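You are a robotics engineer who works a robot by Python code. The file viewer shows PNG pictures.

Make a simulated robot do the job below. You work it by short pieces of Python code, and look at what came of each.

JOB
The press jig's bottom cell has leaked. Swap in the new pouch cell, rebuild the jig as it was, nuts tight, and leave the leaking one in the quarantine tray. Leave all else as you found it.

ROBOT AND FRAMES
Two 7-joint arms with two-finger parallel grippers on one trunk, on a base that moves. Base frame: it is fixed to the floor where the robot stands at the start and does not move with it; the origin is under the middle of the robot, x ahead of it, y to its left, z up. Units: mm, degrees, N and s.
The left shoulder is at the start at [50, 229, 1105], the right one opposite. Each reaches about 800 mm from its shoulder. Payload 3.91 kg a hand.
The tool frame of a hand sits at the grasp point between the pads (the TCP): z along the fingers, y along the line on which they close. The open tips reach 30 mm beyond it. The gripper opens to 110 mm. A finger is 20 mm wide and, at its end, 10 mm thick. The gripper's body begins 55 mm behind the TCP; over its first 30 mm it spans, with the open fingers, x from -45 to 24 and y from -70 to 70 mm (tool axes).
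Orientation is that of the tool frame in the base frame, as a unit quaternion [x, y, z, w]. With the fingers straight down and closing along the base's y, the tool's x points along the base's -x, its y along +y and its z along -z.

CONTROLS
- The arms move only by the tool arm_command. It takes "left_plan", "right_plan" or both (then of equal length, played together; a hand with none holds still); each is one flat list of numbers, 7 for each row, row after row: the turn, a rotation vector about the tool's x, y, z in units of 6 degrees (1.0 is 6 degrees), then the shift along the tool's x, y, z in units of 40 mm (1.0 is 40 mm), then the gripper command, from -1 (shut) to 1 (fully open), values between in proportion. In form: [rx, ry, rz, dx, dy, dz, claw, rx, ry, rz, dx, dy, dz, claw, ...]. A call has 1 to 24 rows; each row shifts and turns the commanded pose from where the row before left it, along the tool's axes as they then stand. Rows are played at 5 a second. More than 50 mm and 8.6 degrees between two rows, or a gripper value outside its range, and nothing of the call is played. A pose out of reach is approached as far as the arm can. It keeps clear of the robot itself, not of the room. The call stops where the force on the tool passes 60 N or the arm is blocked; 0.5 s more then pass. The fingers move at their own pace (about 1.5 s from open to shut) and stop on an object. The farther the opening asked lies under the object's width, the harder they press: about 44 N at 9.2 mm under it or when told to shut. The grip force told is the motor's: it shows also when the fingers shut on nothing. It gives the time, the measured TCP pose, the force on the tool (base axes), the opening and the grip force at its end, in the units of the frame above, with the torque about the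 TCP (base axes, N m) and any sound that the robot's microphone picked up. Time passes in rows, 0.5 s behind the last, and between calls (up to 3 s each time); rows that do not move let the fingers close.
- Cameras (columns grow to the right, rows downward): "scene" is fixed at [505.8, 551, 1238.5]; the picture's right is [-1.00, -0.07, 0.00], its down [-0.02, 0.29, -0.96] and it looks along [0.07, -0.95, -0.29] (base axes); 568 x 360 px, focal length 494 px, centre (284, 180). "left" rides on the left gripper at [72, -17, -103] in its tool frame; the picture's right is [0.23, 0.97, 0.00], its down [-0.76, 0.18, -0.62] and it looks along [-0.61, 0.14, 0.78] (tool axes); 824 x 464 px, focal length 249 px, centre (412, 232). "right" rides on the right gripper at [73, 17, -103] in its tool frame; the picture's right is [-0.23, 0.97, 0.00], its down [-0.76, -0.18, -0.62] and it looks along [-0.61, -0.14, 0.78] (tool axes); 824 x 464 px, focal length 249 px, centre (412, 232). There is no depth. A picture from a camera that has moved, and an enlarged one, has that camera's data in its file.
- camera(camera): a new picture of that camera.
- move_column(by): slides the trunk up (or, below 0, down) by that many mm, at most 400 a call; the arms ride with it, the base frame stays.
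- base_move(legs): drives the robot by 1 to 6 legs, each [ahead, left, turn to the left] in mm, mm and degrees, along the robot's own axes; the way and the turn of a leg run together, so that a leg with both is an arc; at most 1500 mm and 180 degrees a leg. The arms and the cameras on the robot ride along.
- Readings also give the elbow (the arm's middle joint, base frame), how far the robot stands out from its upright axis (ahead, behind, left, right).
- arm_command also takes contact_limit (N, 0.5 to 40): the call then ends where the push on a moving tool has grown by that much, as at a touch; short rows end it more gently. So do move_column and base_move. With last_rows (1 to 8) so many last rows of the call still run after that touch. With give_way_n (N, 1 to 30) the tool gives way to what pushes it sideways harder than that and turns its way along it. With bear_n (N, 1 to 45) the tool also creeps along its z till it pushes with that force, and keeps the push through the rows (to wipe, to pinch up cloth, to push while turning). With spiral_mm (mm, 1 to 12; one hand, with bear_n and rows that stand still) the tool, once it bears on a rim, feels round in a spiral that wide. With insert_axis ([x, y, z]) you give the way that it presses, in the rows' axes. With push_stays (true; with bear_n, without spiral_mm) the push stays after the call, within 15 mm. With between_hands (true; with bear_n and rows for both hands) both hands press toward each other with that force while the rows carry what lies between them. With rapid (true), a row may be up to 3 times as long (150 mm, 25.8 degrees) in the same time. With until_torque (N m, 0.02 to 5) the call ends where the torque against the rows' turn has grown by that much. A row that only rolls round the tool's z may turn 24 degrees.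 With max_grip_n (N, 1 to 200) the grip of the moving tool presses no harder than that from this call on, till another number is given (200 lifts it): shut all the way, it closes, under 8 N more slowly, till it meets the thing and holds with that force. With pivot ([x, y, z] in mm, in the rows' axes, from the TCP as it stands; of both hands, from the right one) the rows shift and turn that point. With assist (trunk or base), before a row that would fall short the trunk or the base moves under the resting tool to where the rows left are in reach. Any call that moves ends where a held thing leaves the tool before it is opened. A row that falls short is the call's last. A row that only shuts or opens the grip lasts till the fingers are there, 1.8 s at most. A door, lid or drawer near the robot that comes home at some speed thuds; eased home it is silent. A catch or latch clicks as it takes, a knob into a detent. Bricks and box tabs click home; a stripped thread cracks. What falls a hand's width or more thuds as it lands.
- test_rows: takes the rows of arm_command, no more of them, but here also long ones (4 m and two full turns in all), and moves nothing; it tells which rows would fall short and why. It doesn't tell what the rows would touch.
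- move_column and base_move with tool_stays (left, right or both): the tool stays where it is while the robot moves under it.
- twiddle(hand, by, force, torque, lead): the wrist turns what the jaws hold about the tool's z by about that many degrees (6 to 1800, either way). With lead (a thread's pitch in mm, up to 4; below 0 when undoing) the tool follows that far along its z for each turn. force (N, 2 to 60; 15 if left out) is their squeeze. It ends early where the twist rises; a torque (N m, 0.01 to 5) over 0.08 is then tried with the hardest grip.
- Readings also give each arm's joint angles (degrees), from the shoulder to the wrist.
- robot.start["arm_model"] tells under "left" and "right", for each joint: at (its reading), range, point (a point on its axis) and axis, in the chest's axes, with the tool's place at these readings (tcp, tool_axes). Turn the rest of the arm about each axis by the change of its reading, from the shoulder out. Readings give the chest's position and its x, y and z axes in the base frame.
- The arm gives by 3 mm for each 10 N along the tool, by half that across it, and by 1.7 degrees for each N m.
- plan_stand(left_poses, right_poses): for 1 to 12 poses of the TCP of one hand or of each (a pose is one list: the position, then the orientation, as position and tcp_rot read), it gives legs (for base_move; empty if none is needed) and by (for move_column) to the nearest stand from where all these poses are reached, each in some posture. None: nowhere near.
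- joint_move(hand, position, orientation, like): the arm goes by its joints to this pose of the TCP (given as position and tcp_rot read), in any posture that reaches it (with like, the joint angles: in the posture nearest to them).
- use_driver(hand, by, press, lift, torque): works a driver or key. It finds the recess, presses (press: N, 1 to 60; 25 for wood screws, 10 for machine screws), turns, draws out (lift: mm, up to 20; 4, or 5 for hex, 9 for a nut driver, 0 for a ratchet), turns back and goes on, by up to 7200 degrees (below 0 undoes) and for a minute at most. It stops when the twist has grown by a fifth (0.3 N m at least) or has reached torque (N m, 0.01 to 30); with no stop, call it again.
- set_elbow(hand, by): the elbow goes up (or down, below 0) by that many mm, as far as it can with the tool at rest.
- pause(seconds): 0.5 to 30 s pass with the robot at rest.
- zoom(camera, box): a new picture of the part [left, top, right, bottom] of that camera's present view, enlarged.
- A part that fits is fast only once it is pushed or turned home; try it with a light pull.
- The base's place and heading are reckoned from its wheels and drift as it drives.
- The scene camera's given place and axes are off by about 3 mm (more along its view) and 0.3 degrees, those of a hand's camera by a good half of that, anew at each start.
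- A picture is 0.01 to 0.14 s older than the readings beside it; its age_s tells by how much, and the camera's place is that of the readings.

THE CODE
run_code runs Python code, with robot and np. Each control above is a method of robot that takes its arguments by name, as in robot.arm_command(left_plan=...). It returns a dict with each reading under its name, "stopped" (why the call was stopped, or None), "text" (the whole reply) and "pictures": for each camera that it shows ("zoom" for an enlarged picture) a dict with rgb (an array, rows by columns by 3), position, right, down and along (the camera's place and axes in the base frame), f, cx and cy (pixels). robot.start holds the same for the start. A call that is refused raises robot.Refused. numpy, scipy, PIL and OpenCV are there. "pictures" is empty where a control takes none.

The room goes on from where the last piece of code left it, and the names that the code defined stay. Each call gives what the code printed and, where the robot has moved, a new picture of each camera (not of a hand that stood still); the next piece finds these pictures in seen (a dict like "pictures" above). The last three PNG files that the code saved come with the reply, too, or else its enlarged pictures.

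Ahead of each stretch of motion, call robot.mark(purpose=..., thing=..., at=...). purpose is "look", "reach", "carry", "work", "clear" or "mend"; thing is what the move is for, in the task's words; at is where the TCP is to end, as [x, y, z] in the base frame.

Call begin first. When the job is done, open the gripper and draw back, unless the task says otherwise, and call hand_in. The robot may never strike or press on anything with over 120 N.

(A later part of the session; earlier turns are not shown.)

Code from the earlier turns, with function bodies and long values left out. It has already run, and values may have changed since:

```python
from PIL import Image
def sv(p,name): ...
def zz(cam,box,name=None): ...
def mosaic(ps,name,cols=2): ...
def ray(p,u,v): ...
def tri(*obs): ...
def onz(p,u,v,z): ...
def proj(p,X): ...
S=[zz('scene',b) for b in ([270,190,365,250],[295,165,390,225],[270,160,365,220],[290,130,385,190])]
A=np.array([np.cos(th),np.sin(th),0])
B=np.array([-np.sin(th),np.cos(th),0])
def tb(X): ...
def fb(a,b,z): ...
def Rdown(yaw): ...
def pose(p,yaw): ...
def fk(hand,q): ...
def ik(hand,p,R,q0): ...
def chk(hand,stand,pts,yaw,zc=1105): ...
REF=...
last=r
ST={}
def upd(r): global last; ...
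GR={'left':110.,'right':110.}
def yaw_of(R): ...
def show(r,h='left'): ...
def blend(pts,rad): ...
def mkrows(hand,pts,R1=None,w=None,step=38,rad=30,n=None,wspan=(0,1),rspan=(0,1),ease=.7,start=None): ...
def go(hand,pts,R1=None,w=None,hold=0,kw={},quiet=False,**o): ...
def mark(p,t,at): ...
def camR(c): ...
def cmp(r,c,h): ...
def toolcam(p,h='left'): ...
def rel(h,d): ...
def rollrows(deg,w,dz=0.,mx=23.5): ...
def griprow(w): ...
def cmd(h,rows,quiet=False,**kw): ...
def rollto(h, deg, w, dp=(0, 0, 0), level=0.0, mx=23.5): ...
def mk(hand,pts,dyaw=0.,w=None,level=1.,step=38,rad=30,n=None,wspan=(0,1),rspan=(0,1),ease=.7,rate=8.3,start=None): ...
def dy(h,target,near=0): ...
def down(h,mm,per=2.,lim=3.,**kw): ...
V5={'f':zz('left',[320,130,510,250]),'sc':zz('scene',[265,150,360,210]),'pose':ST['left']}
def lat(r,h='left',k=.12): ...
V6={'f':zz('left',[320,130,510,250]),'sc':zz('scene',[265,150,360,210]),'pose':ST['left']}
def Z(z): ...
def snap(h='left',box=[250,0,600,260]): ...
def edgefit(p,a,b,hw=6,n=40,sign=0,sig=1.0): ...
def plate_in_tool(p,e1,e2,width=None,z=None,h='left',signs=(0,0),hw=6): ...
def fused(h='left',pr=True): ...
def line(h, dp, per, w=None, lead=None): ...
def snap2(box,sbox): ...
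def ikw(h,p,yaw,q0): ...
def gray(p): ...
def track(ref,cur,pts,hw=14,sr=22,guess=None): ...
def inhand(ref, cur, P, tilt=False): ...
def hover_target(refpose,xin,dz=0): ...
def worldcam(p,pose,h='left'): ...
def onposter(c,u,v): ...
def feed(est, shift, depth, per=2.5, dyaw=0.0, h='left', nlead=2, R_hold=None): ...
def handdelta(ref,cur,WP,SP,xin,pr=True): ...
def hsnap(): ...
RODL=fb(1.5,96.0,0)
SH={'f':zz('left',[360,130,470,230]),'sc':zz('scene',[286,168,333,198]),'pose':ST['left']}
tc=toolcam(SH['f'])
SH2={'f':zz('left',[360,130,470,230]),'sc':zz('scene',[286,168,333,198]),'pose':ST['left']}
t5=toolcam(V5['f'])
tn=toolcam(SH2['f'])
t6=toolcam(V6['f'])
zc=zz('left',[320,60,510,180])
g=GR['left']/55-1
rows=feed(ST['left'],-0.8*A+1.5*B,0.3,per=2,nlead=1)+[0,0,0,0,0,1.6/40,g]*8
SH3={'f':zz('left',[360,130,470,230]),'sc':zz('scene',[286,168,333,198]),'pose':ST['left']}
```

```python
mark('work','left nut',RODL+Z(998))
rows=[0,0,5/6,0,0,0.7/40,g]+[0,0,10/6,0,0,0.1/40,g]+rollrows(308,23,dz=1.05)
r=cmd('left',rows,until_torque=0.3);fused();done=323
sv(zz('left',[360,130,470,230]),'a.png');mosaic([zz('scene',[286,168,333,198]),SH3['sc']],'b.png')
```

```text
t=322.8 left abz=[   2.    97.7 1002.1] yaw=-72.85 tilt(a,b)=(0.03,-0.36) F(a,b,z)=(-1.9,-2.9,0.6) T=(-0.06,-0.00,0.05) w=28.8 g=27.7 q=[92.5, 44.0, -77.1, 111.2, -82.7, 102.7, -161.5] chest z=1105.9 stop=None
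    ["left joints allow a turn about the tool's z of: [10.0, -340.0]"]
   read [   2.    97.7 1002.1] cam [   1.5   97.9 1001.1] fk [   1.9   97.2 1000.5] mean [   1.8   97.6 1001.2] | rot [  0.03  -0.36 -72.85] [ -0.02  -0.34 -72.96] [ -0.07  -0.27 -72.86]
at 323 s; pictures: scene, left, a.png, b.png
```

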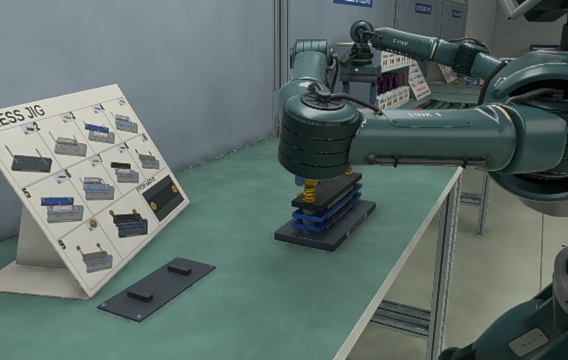

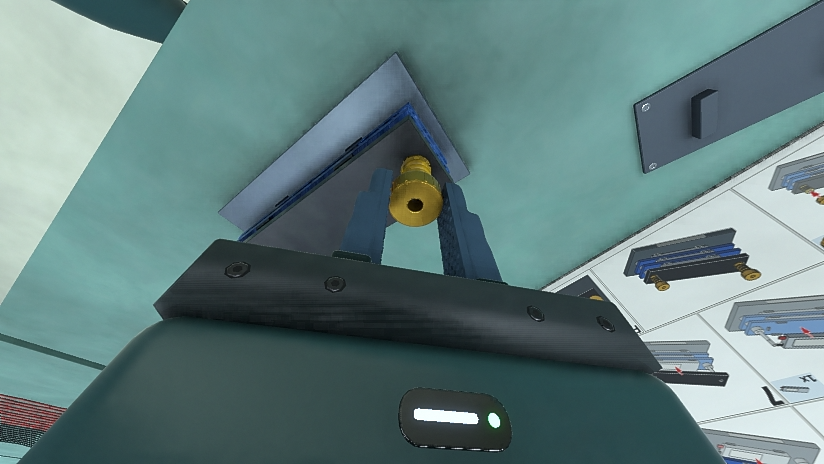

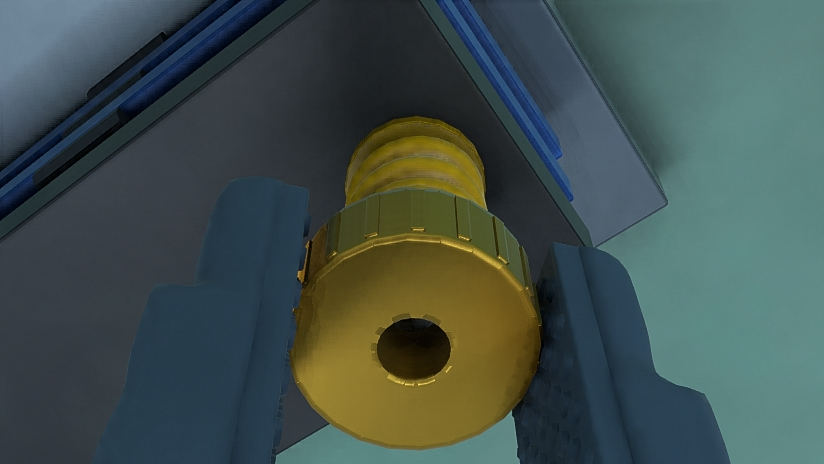

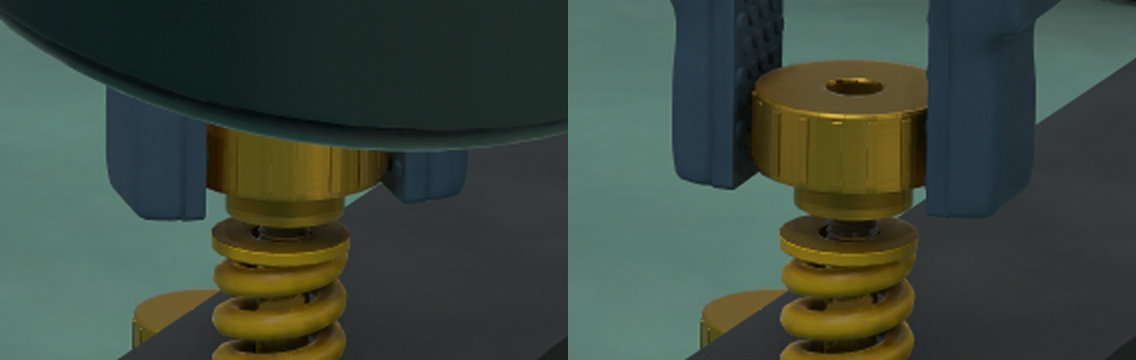

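```python
def nutgap(box=[286,168,333,198]): return zz('scene',box)
pics=[]
for i in range(2):
    r=cmd('left',rollto('left',-325,38,lat(r))+griprow(23),quiet=True)
    r=cmd('left',rollrows(325,23,dz=1.13),until_torque=0.3);done+=325
    pics.append(nutgap())
    if r['stopped']: break
print(done)
mosaic(pics,'b.png');sv(zz('left',[360,130,470,230]),'a.png')
```

```text
t=330.2 left abz=[  1.3  95.8 999.6] yaw=-73.42 tilt(a,b)=(-0.06,-0.22) F(a,b,z)=(2.4,-4.6,0.5) T=(0.01,0.02,0.00) w=28.5 g=23.4 q=[92.8, 43.8, -77.3, 111.2, -82.6, 102.8, -161.9] chest z=1102.6 stop=None
    ["left joints allow a turn about the tool's z of: [10.0, -330.0]"]
t=337.9 left abz=[  1.9  96.1 998.9] yaw=-73.33 tilt(a,b)=(0.03,-0.36) F(a,b,z)=(-2.6,-1.1,1.7) T=(-0.03,-0.04,0.05) w=28.6 g=28.1 q=[91.6, 43.8, -76.1, 111.2, -83.2, 103.3, -161.8] chest z=1104.6 stop=None
    ["left joints allow a turn about the tool's z of: [10.0, -330.0]"]
973
at 338 s; pictures: scene, b.png, a.png
```

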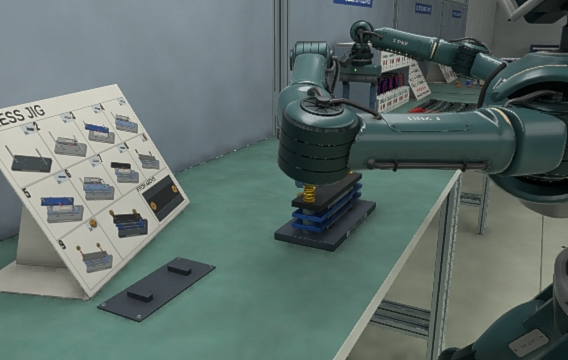

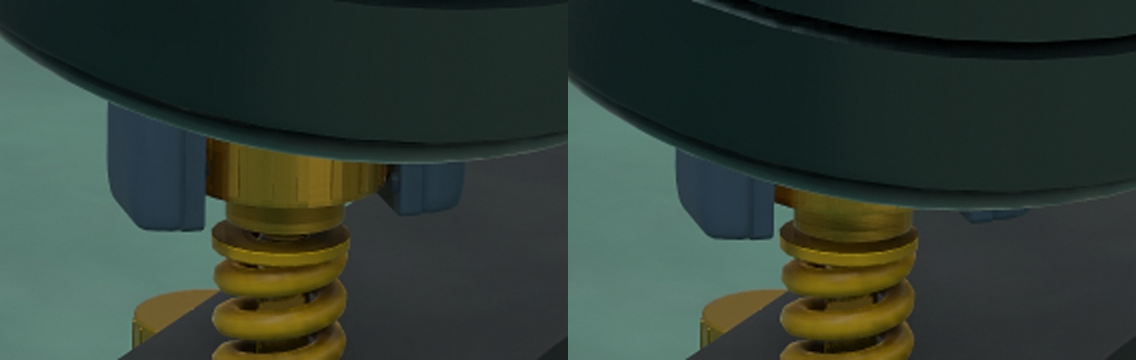

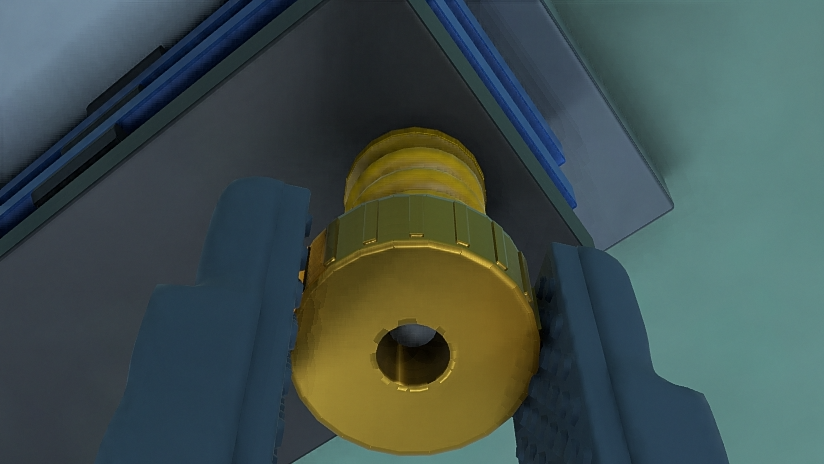

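```python
pics=[]
r=cmd('left',rollto('left',-325,38,lat(r,k=.08))+griprow(23),quiet=True)
r=cmd('left',rollrows(325,23,dz=1.13),until_torque=0.3);done+=325;pics.append(nutgap())
if not r['stopped']:
    r=cmd('left',rollto('left',-240,38,lat(r,k=.08))+griprow(0),quiet=True);y0=yaw_of(ST['left'][1]);print('start yaw',y0)
    r=cmd('left',[0,0,10/6,0,0,0.035/40,-1]*24,until_torque=0.35);pics.append(nutgap())
    print('turned',(y0-yaw_of(ST['left'][1]))%360)
mosaic(pics,'b.png');sv(zz('left',[360,130,470,230]),'a.png')
```

```text
t=345.1 left abz=[  1.   97.9 996.8] yaw=-73.17 tilt(a,b)=(-0.17,-0.19) F(a,b,z)=(-2.5,-0.8,-0.8) T=(-0.02,-0.01,0.02) w=29.1 g=27.5 q=[92.8, 43.8, -76.9, 111.1, -82.4, 103.2, -161.6] chest z=1099.7 stop=None
    ["left joints allow a turn about the tool's z of: [10.0, -330.0]"]
start yaw 166.7876690996808
t=356.0 left abz=[  0.4  95.2 996.1] yaw=-72.59 tilt(a,b)=(0.14,-0.39) F(a,b,z)=(1.8,-5.2,0.1) T=(-0.04,0.02,0.28) w=28.1 g=44.3 q=[90.5, 44.0, -76.1, 111.7, -84.2, 102.6, -161.0] chest z=1109.2 stop=None
    ["left joints allow a turn about the tool's z of: [10.0, -330.0]"]
turned 239.38206597890508
at 356 s; pictures: scene, b.png, a.png
```

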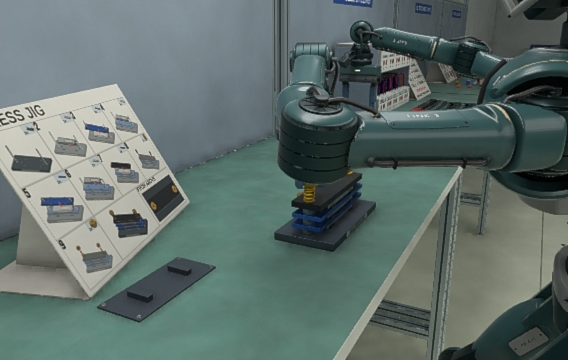

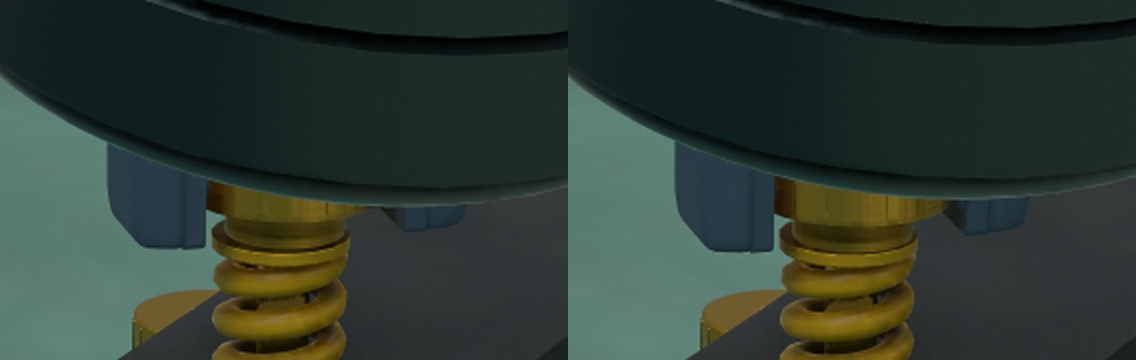

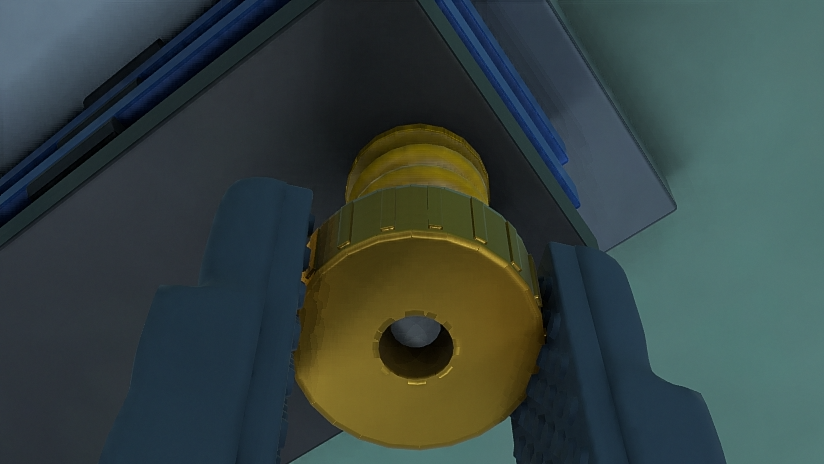

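```python
now=zz('scene',[265,170,360,230])
def crop(p,b,k=5): return Image.fromarray(np.asarray(p['rgb']).astype(np.uint8)).crop(b).resize(((b[2]-b[0])*k,(b[3]-b[1])*k),Image.BICUBIC)
a_=crop(REF['L'],(210,20,330,200),4);b_=crop(now,(210,20,330,200),4)
M=Image.new('RGB',(960,720));M.paste(a_,(0,0));M.paste(b_,(480,0));M.save('a.png')
print(last['text'])
for nm,p in (('ref',REF['L']),('now',now)):
    im=np.asarray(p['rgb']).astype(float)[:,255:278].mean((1,2));print(nm,im[92:128].round().astype(int))
```

```text
clock: 356.0
left_position: [519.3, -303.6, 996.1]
left_tcp_rot: [0.592, 0.806, -0.003, 0.002]
left_force: [-0.3, -5.5, 0.1]
left_ft_torque: [-0.03, 0.03, 0.28]
left_gripper_width: 28.1
left_grip_force: 44.3
left_joint angles: [90.5, 44.0, -76.1, 111.7, -84.2, 102.6, -161.0]
left_elbow: [508.4, -11.6, 1115.4]
right_position: [392.3, -895.2, 1039.8]
right_tcp_rot: [0.834, 0.552, -0.001, 0.002]
right_force: [0.2, 0.0, 0.1]
right_ft_torque: [0.04, 0.01, 0.02]
right_gripper_width: 65.6
right_grip_force: 0.3
right_joint angles: [106.1, 55.2, -93.3, 67.1, -85.6, 102.7, -77.8]
right_elbow: [108.1, -819.8, 1162.3]
left joints allow a turn about the tool's z of: [10.0, -330.0]
trunk travel left (down, up): [-324.0, 179.0]
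robot x, y, heading: [75.5, -296.9, -22.9]
stands out: [583.0, 295.0, 494.0, 532.0]
chest position: [77.7, -294.1, 1109.2]
chest axes: [[0.9198, -0.3925, -0.0004], [0.3925, 0.9198, 0.0005], [0.0002, -0.0007, 1.0]]
ref [70 70 69 70 70 69 69 67 64 45 42 43 43 45 45 45 45 45 45 46 44 36 40 90 81 76 78 80 81 55 44 55 64 76 84 88]
now [68 70 69 69 69 68 67 66 62 57 51 50 48 47 47 47 47 47 47 48 48 44 35 66 81 73 74 77 79 62 45 51 60 70 75 81]
at 356 s; pictures: a.png
```

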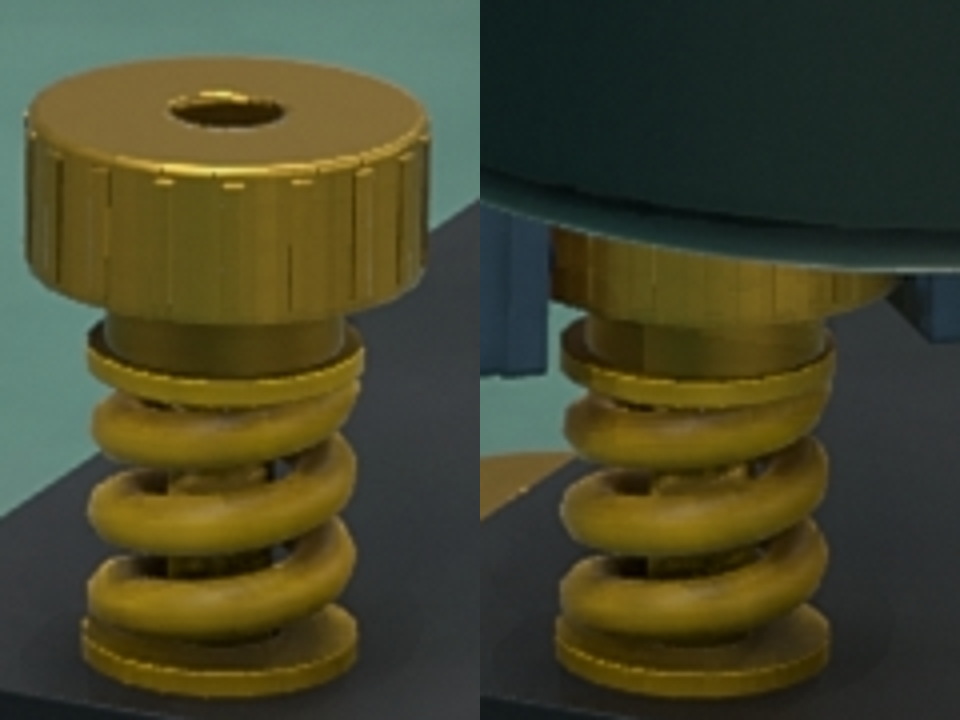

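```python
p=ST['left'][0]
mark('clear','left nut',p+Z(35))
r=cmd('left',griprow(43),quiet=True);fused()
p=ST['left'][0]
tg=fb(100.7,-100.3,893.5)
mark('reach','right nut',tg)
r=cmd('left',mk('left',[p+Z(48),np.r_[tg[:2],1025],tg],dy('left',156.9,229),43,rad=[22,70],step=32,rate=17,rspan=(.05,.88)),rapid=True);fused()
NQ=zz('left',[320,130,510,250]);mosaic([NQ,V5['f']],'a.png');sv(zz('scene',[265,170,360,230]),'b.png')
```

```text
read [  0.   96.  996.2] cam [  1.8  97.4 995.6] fk [  3.   95.8 995.8] mean [  1.6  96.4 995.9] | rot [  0.11  -0.5  -72.76] [ -0.01  -0.39 -72.81] [  0.15  -0.51 -72.8 ]
t=361.3 left abz=[ 101.1 -100.   894. ] yaw=156.82 tilt(a,b)=(-0.09,0.45) F(a,b,z)=(-0.3,-0.1,-0.4) T=(0.00,-0.01,-0.02) w=43.3 g=0.0 q=[95.6, 2.2, -104.4, 66.5, -79.2, 79.8, 62.4] chest z=1110.9 stop=None
    ["left joints allow a turn about the tool's z of: [230.0, -110.0]"]
   read [ 101.1 -100.   894. ] cam [101.6 -99.2 894. ] fk [ 99.1 -99.  894.5] mean [100.6 -99.4 894.2] | rot [ -0.09   0.45 156.82] [ -0.03   0.59 156.65] [ -0.07   0.47 156.7 ]
at 361 s; pictures: scene, left, a.png, b.png
```

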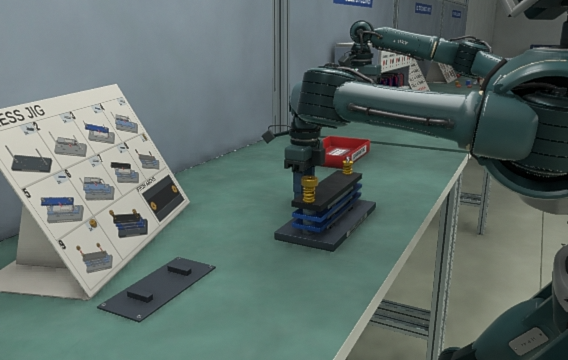

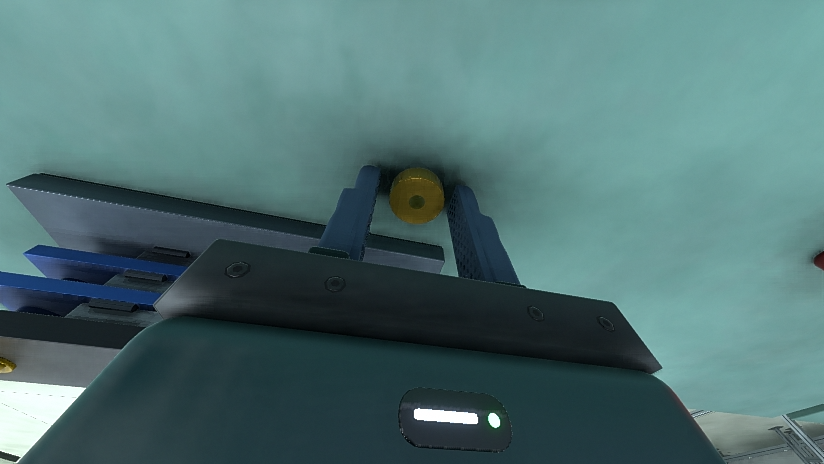

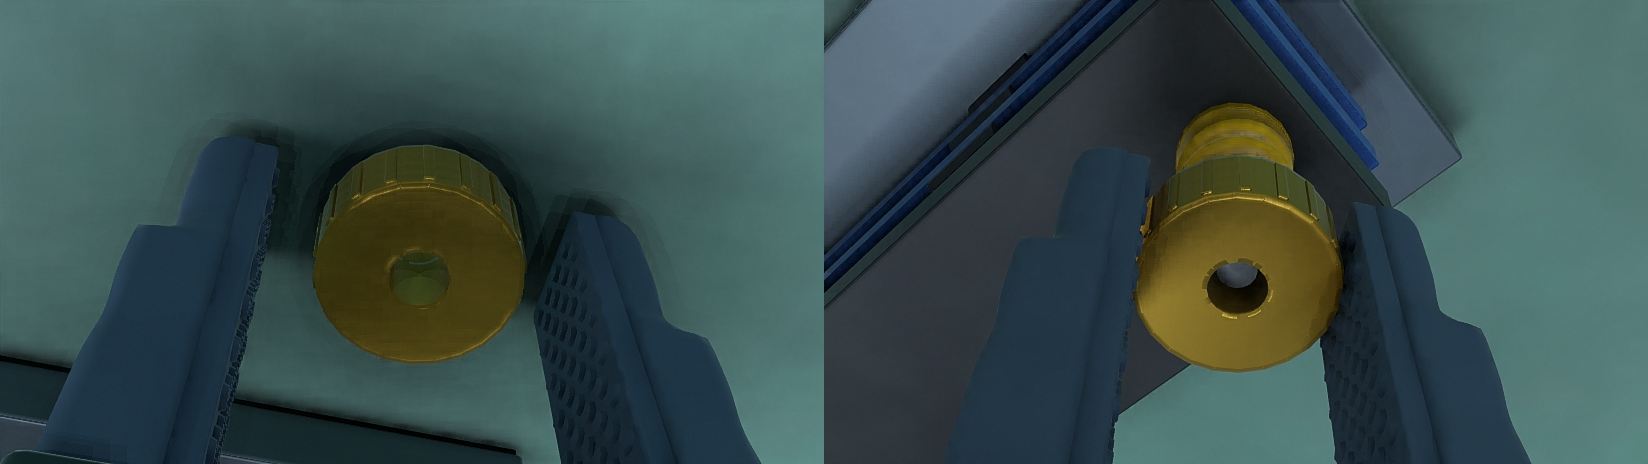

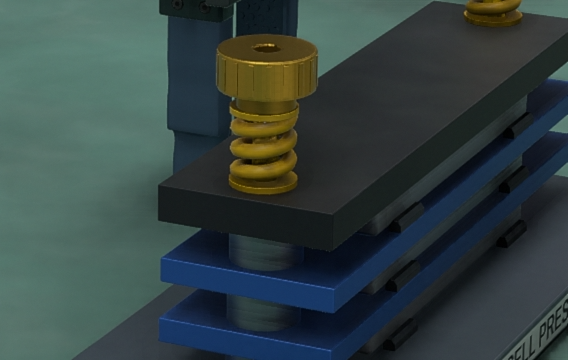

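```python
tc=toolcam(NQ);print(onz(tc,419,278,17.7))
p0,R0_=ST['left'];cr=np.degrees(R0_.inv().apply(np.cross(R0_.apply([0,0,1]),[0,0,-1])))*.6
r=cmd('left',[cr[0]/6,cr[1]/6,0,0.5/40,0.8/40,1.2/40,37/55-1]+griprow(23));fused()
NG=zz('left',[320,130,510,250])
RODR=fb(0.0,-104.2,0)
if 28<r['left_gripper_width']<30.5:
    p=ST['left'][0]
    mark('carry','right nut',RODR+Z(1003))
    r=cmd('left',mk('left',[np.r_[p[:2],1036],RODR+Z(1032),RODR+Z(1017)],dy('left',250,90),rad=[65,13],step=30,rspan=(.08,.95),level=.6));fused()
SH={'f':zz('left',[360,130,470,230]),'sc':zz('scene',[325,145,372,175]),'pose':ST['left']}
mosaic([NG,SH['f']],'a.png');sv(SH['sc'],'b.png')
```

```text
[-0.3  2.2 17.7]
t=362.0 left abz=[100.3 -99.4 892.8] yaw=156.68 tilt(a,b)=(0.20,0.16) F(a,b,z)=(-0.5,0.2,-0.6) T=(0.00,-0.01,-0.02) w=29.0 g=27.0 q=[95.5, 2.4, -104.4, 66.7, -79.4, 79.2, 62.5] chest z=1110.9 stop=None
    ["left joints allow a turn about the tool's z of: [230.0, -110.0]"]
   read [100.3 -99.4 892.8] cam [ 101.6 -100.7  893.3] fk [100.1 -99.4 893.6] mean [100.7 -99.8 893.2] | rot [  0.2    0.16 156.68] [  0.2    0.11 156.62] [  0.23   0.03 156.77]
t=365.5 left abz=[  -0.  -103.2 1014.7] yaw=-110.11 tilt(a,b)=(-0.54,-0.20) F(a,b,z)=(0.3,-0.6,-1.6) T=(0.00,-0.05,-0.02) w=29.0 g=26.9 q=[115.7, 7.9, -103.0, 90.1, -63.8, 81.5, 170.3] chest z=1110.9 stop=None
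    ["left joints allow a turn about the tool's z of: [340.0, -40.0]"]
   read [  -0.  -103.2 1014.7] cam [   1.3 -102.7 1015.8] fk [  -1.3 -103.5 1016.1] mean [  -0.  -103.1 1015.5] | rot [  -0.54   -0.2  -110.11] [  -0.47   -0.15 -110.1 ] [  -0.44   -0.24 -110.08]
at 365 s; pictures: scene, left, a.png, b.png
```

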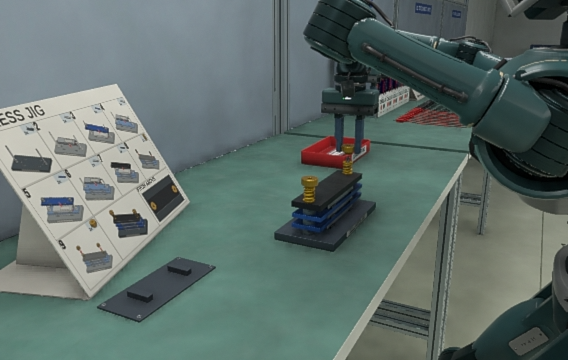

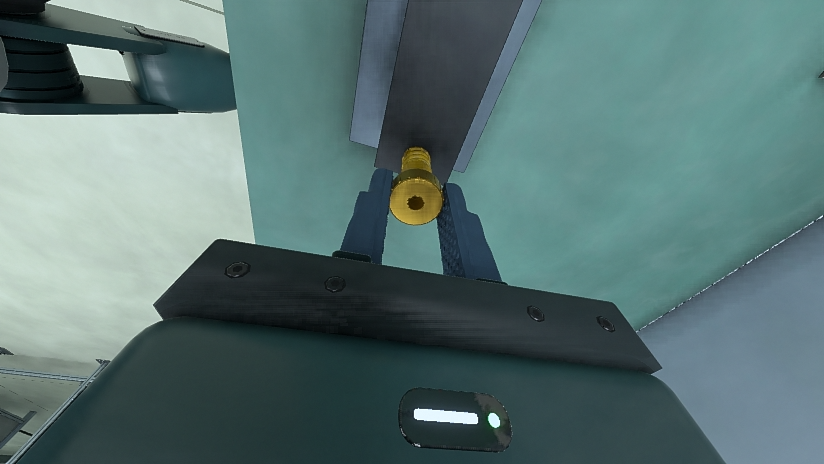

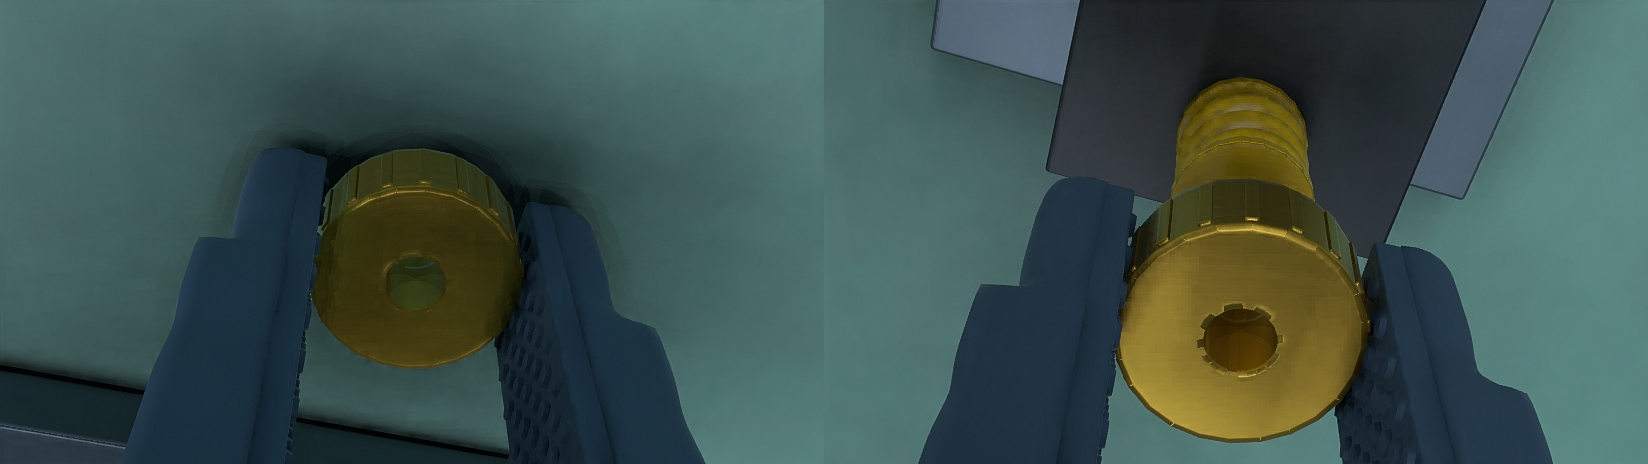

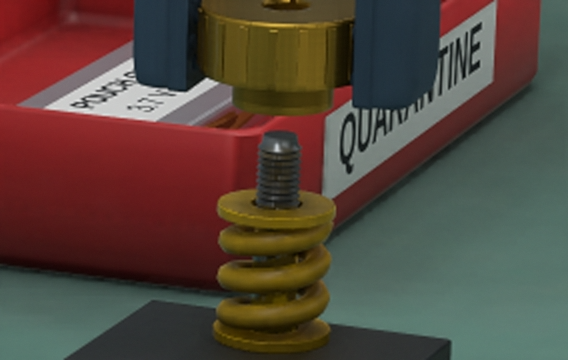

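```python
tn=toolcam(SH['f']);ft=onz(tn,417,79,1015.5-938.3);nt=onz(tn,416,339,16.7);print(ft,nt,onz(tn,418,141,1015.5-964.3))
zb=np.radians(-0.2)
db=-((ft[0]-nt[0]-9.8)+0.5+zb*(77-35))   # nut minus rod along B
da=(-0.36-0.32*db)/0.95
print('nut - rod',da,db)
if abs(da)<2 and abs(db)<2.5:
    g=GR['left']/55-1
    rows=feed(ST['left'],-da*A-db*B,18,per=1.8)
    r=cmd('left',rows,contact_limit=5);fused()
    SH3={'f':zz('left',[360,130,470,230]),'sc':zz('scene',[325,145,372,175]),'pose':ST['left']}
    sv(SH3['f'],'a.png');sv(SH3['sc'],'b.png')
```

```text
[ 9.4  0.2 77.2] [-0.6  1.7 16.7] [10.  -0.1 51.2]
nut - rod -0.1925415266248503 -0.5533923428324756
t=368.0 left abz=[  -0.4 -104.5 1002.3] yaw=-110.27 tilt(a,b)=(0.28,0.23) F(a,b,z)=(0.4,-0.3,0.3) T=(-0.04,0.01,-0.04) w=28.6 g=26.1 q=[115.0, 7.5, -104.1, 91.1, -65.4, 80.0, 171.2] chest z=1110.8 stop=stopped in row 10 (left hand): the force on the tool changed by as much as was asked; the commanded pose now lies on the row's line, as far along as the tool got
    ["left joints allow a turn about the tool's z of: [340.0, -40.0]", "stopped in row 10 (left hand): the force on the tool changed by as much as was asked; the commanded pose now lies on the row's line, as far along as the tool got"]
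   read [  -0.4 -104.5 1002.3] cam [   0.2 -104.5 1002.5] fk [  -1.6 -104.2 1003. ] mean [  -0.6 -104.4 1002.6] | rot [   0.28    0.23 -110.27] [   0.4     0.11 -110.22] [   0.35    0.17 -110.22]
at 368 s; pictures: scene, left, a.png, b.png
```

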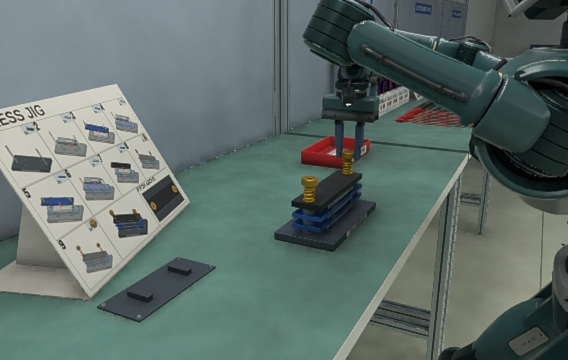

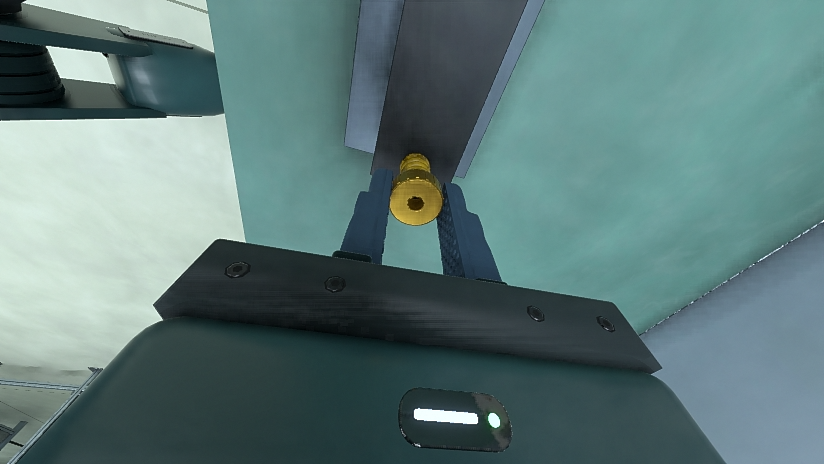

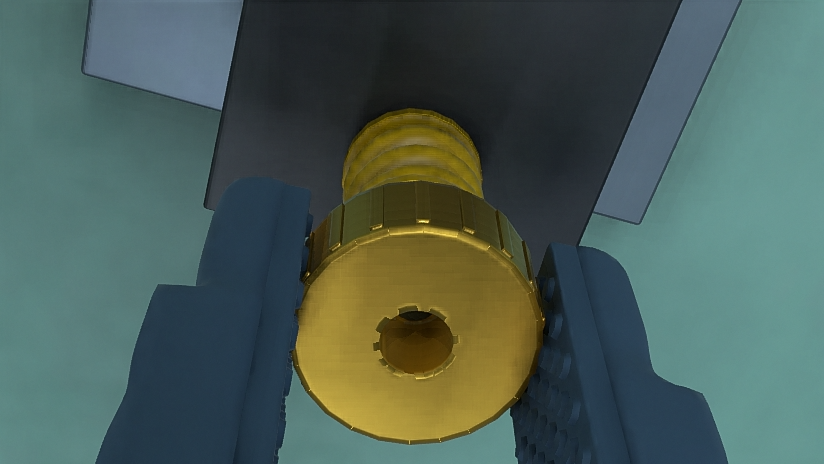

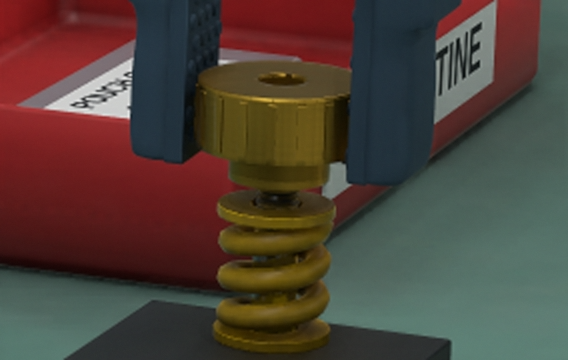

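```python
mark('work','right nut',RODR+Z(998))
g=GR['left']/55-1
rows=[0,0,5/6,0,0,0.7/40,g]+[0,0,10/6,0,0,0.1/40,g]+rollrows(310,23,dz=1.05)
r=cmd('left',rows,until_torque=0.3);done=325
BR=[325,145,372,175]
mosaic([nutgap(BR),SH3['sc']],'b.png');sv(zz('left',[360,130,470,230]),'a.png')
```

```text
t=371.7 left abz=[   0.5 -103.2 1001.6] yaw=-75.30 tilt(a,b)=(0.19,-0.17) F(a,b,z)=(-0.2,-4.4,-0.4) T=(-0.20,-0.03,0.01) w=28.7 g=25.6 q=[96.1, 9.0, -82.4, 91.3, -83.8, 98.1, -148.9] chest z=1110.9 stop=None
    ["left joints allow a turn about the tool's z of: [20.0, -360.0]"]
at 372 s; pictures: scene, left, b.png, a.png
```

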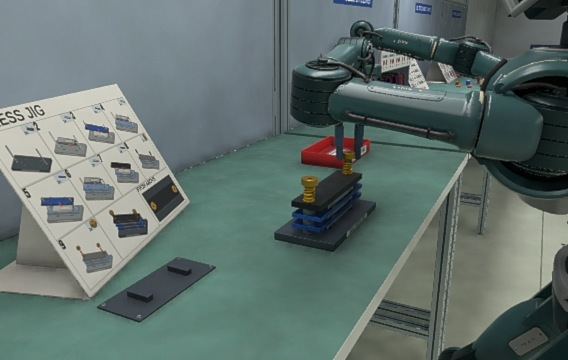

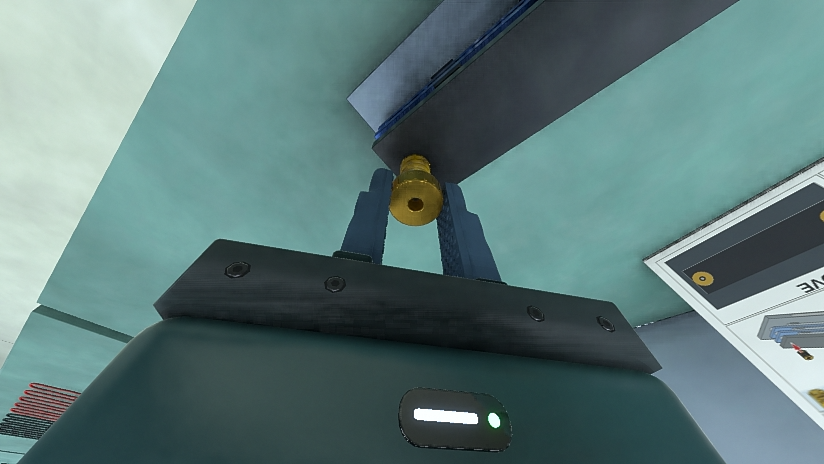

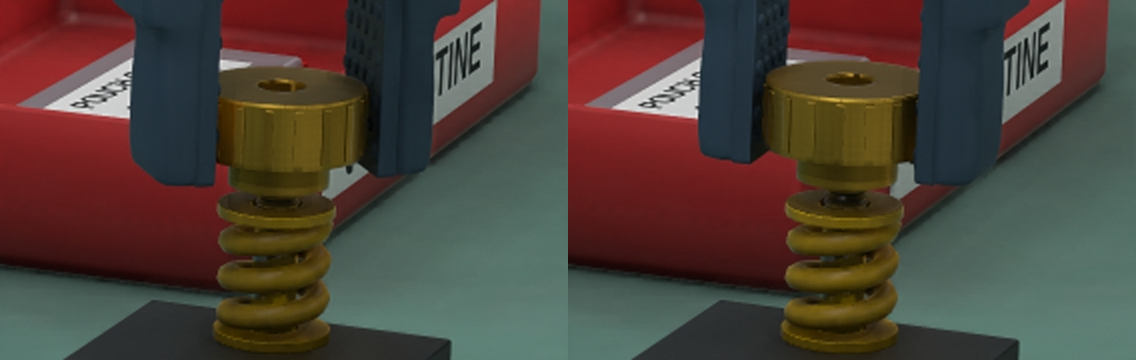

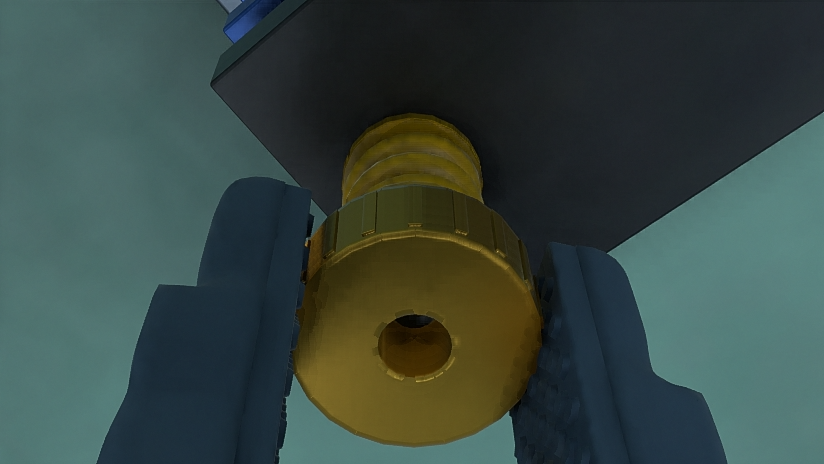

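```python
pics=[]
for i in range(3):
    r=cmd('left',rollto('left',-325,38,lat(r,k=.08))+griprow(23),quiet=True)
    r=cmd('left',rollrows(325,23,dz=1.13),until_torque=0.3);done+=325;pics.append(nutgap(BR))
    if r['stopped']: break
hp=[]
if not r['stopped']:
    r=cmd('left',rollto('left',-240,38,lat(r,k=.08))+griprow(0),quiet=True);y0=yaw_of(ST['left'][1]);hp.append(zz('left',[360,130,470,230]))
    r=cmd('left',[0,0,10/6,0,0,0.03/40,-1]*24,until_torque=0.35);pics.append(nutgap(BR))
    print('turned',(y0-yaw_of(ST['left'][1]))%360)
hp.append(zz('left',[360,130,470,230]))
mosaic(pics,'b.png');mosaic(hp,'a.png')
now=zz('scene',[300,145,395,205])
a_=crop(REF['R'],(230,30,350,190),4);b_=crop(now,(230,30,350,190),4)
M=Image.new('RGB',(960,640));M.paste(a_,(0,0));M.paste(b_,(480,0));M.save('c.png')
```

```text
t=379.2 left abz=[   0.2 -103.7 1000.6] yaw=-75.21 tilt(a,b)=(0.03,0.11) F(a,b,z)=(-2.6,-1.5,-0.9) T=(0.04,-0.00,0.02) w=28.4 g=25.6 q=[96.2, 8.8, -82.5, 91.0, -83.7, 98.3, -148.9] chest z=1109.3 stop=None
    ["left joints allow a turn about the tool's z of: [20.0, -360.0]"]
t=386.5 left abz=[   0.1 -103.1  998. ] yaw=-75.05 tilt(a,b)=(0.14,0.08) F(a,b,z)=(-2.6,-1.4,0.2) T=(-0.09,0.29,0.04) w=29.2 g=28.5 q=[95.7, 8.9, -82.7, 91.4, -84.2, 98.1, -148.7] chest z=1109.3 stop=None
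    ["left joints allow a turn about the tool's z of: [20.0, -360.0]"]
t=393.7 left abz=[   0.4 -103.   995.4] yaw=-75.30 tilt(a,b)=(0.17,0.19) F(a,b,z)=(-0.3,-1.3,0.9) T=(0.01,-0.01,0.02) w=29.1 g=26.5 q=[95.4, 8.8, -82.7, 91.4, -84.5, 98.1, -148.8] chest z=1110.2 stop=None
    ["left joints allow a turn about the tool's z of: [20.0, -360.0]"]
t=404.1 left abz=[   0.8 -103.3  995.2] yaw=-74.89 tilt(a,b)=(0.08,-0.14) F(a,b,z)=(-1.6,-4.1,-0.1) T=(-0.02,-0.02,0.37) w=28.3 g=44.0 q=[95.7, 8.9, -82.6, 91.3, -84.2, 98.0, -148.5] chest z=1108.9 stop=None
    ["left joints allow a turn about the tool's z of: [20.0, -360.0]"]
turned 239.71142937823421
at 404 s; pictures: scene, left, b.png, a.png, c.png
```

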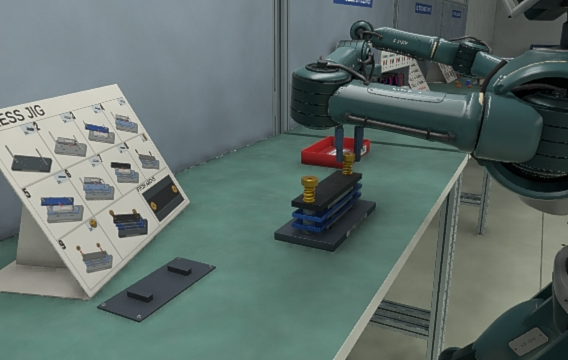

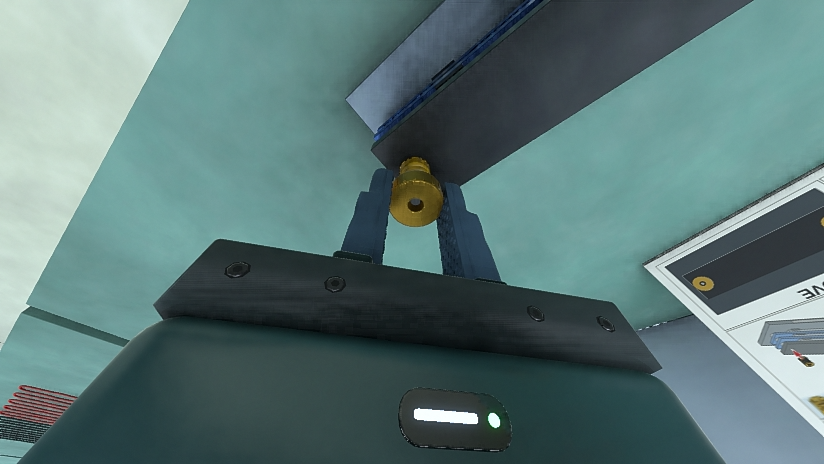

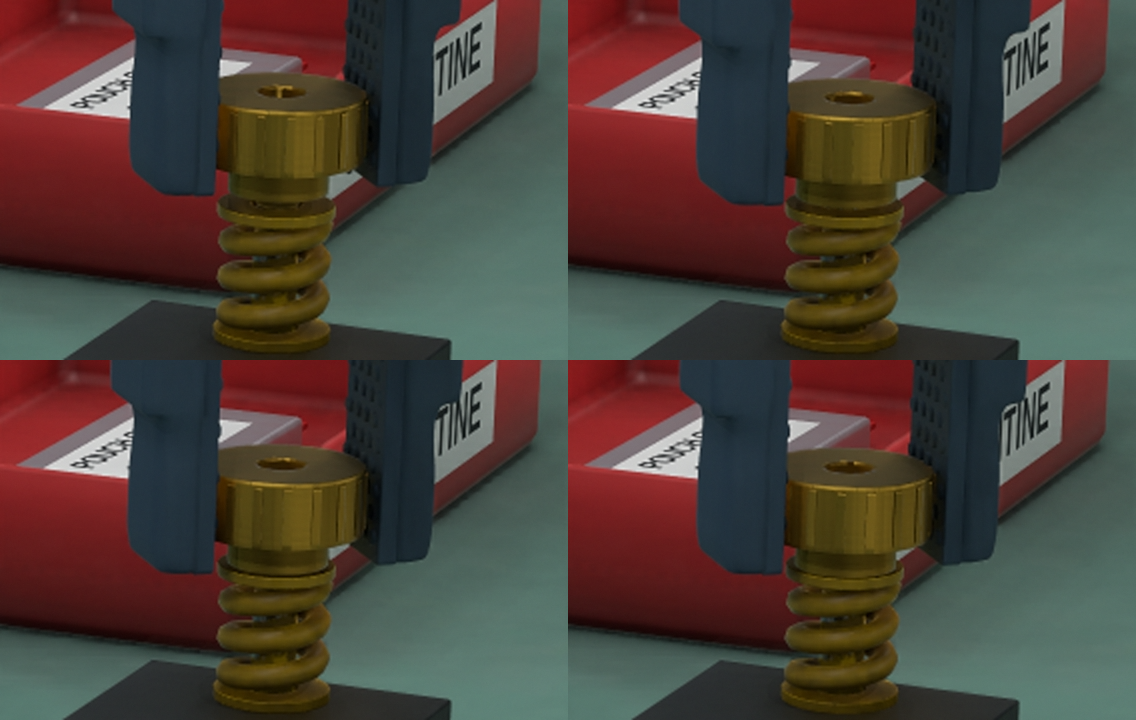

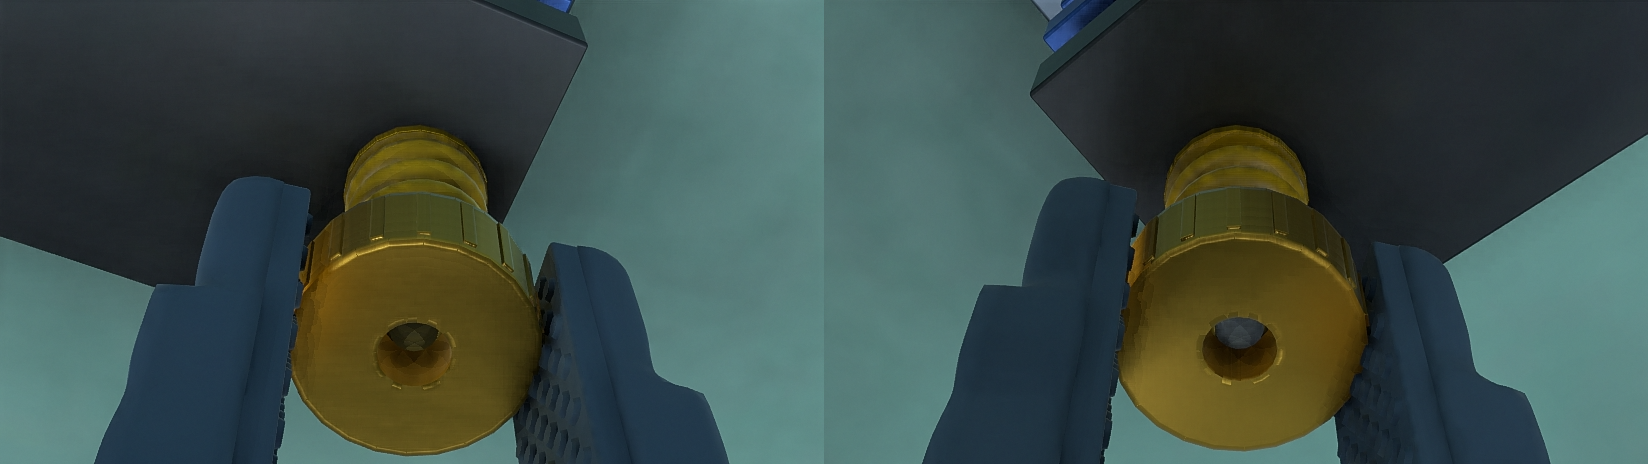

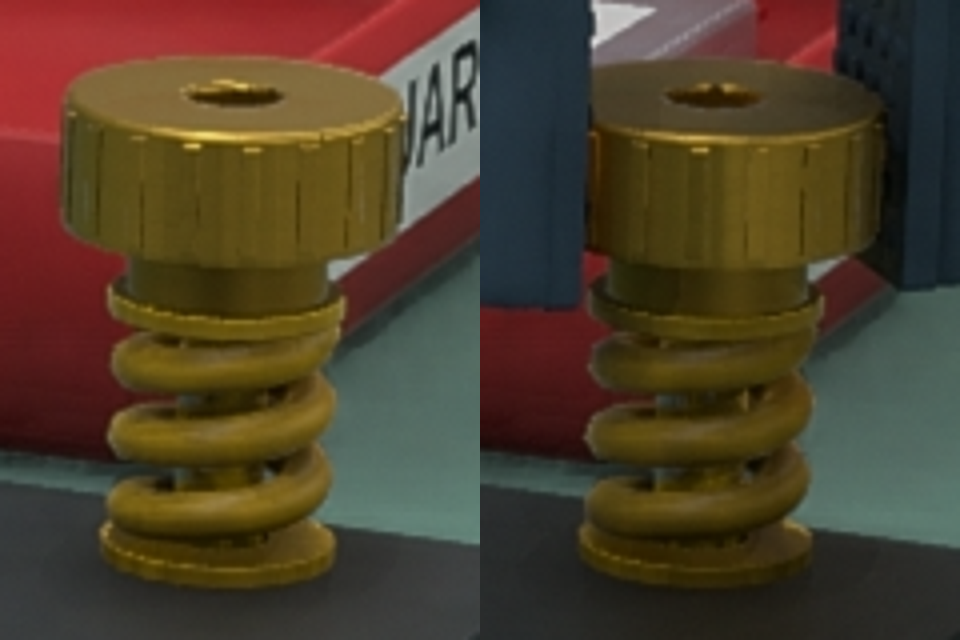

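```python
p=ST['left'][0]
mark('clear','right nut',fb(-70,-70,1110))
r=cmd('left',griprow(44),quiet=True)
r=cmd('left',mk('left',[p+Z(70),fb(-70,-70,1110)],0,90,rad=[35],step=32,wspan=(.3,1)))
F={'L':zz('scene',[265,170,360,230]),'R':zz('scene',[300,145,395,205]),'low':zz('scene',[270,195,365,255])}
mosaic([REF['L'],F['L'],REF['R'],F['R'],REF['low'],F['low']],'a.png')
mosaic([zz('left',[250,0,650,240]),zz('right',[330,0,690,250])],'b.png')
mosaic([S[3],zz('scene',[290,130,385,190])],'c.png')
```

```text
t=406.9 left abz=[ -72.8  -68.8 1111. ] yaw=-74.88 tilt(a,b)=(0.67,0.30) F(a,b,z)=(-0.2,0.9,-0.6) T=(-0.01,-0.00,-0.02) w=89.8 g=0.0 q=[113.0, 15.0, -78.2, 101.4, -64.7, 102.2, -140.5] chest z=1107.5 stop=None
    ["left joints allow a turn about the tool's z of: [30.0, -360.0]"]
at 407 s; pictures: scene, left, a.png, b.png, c.png
```

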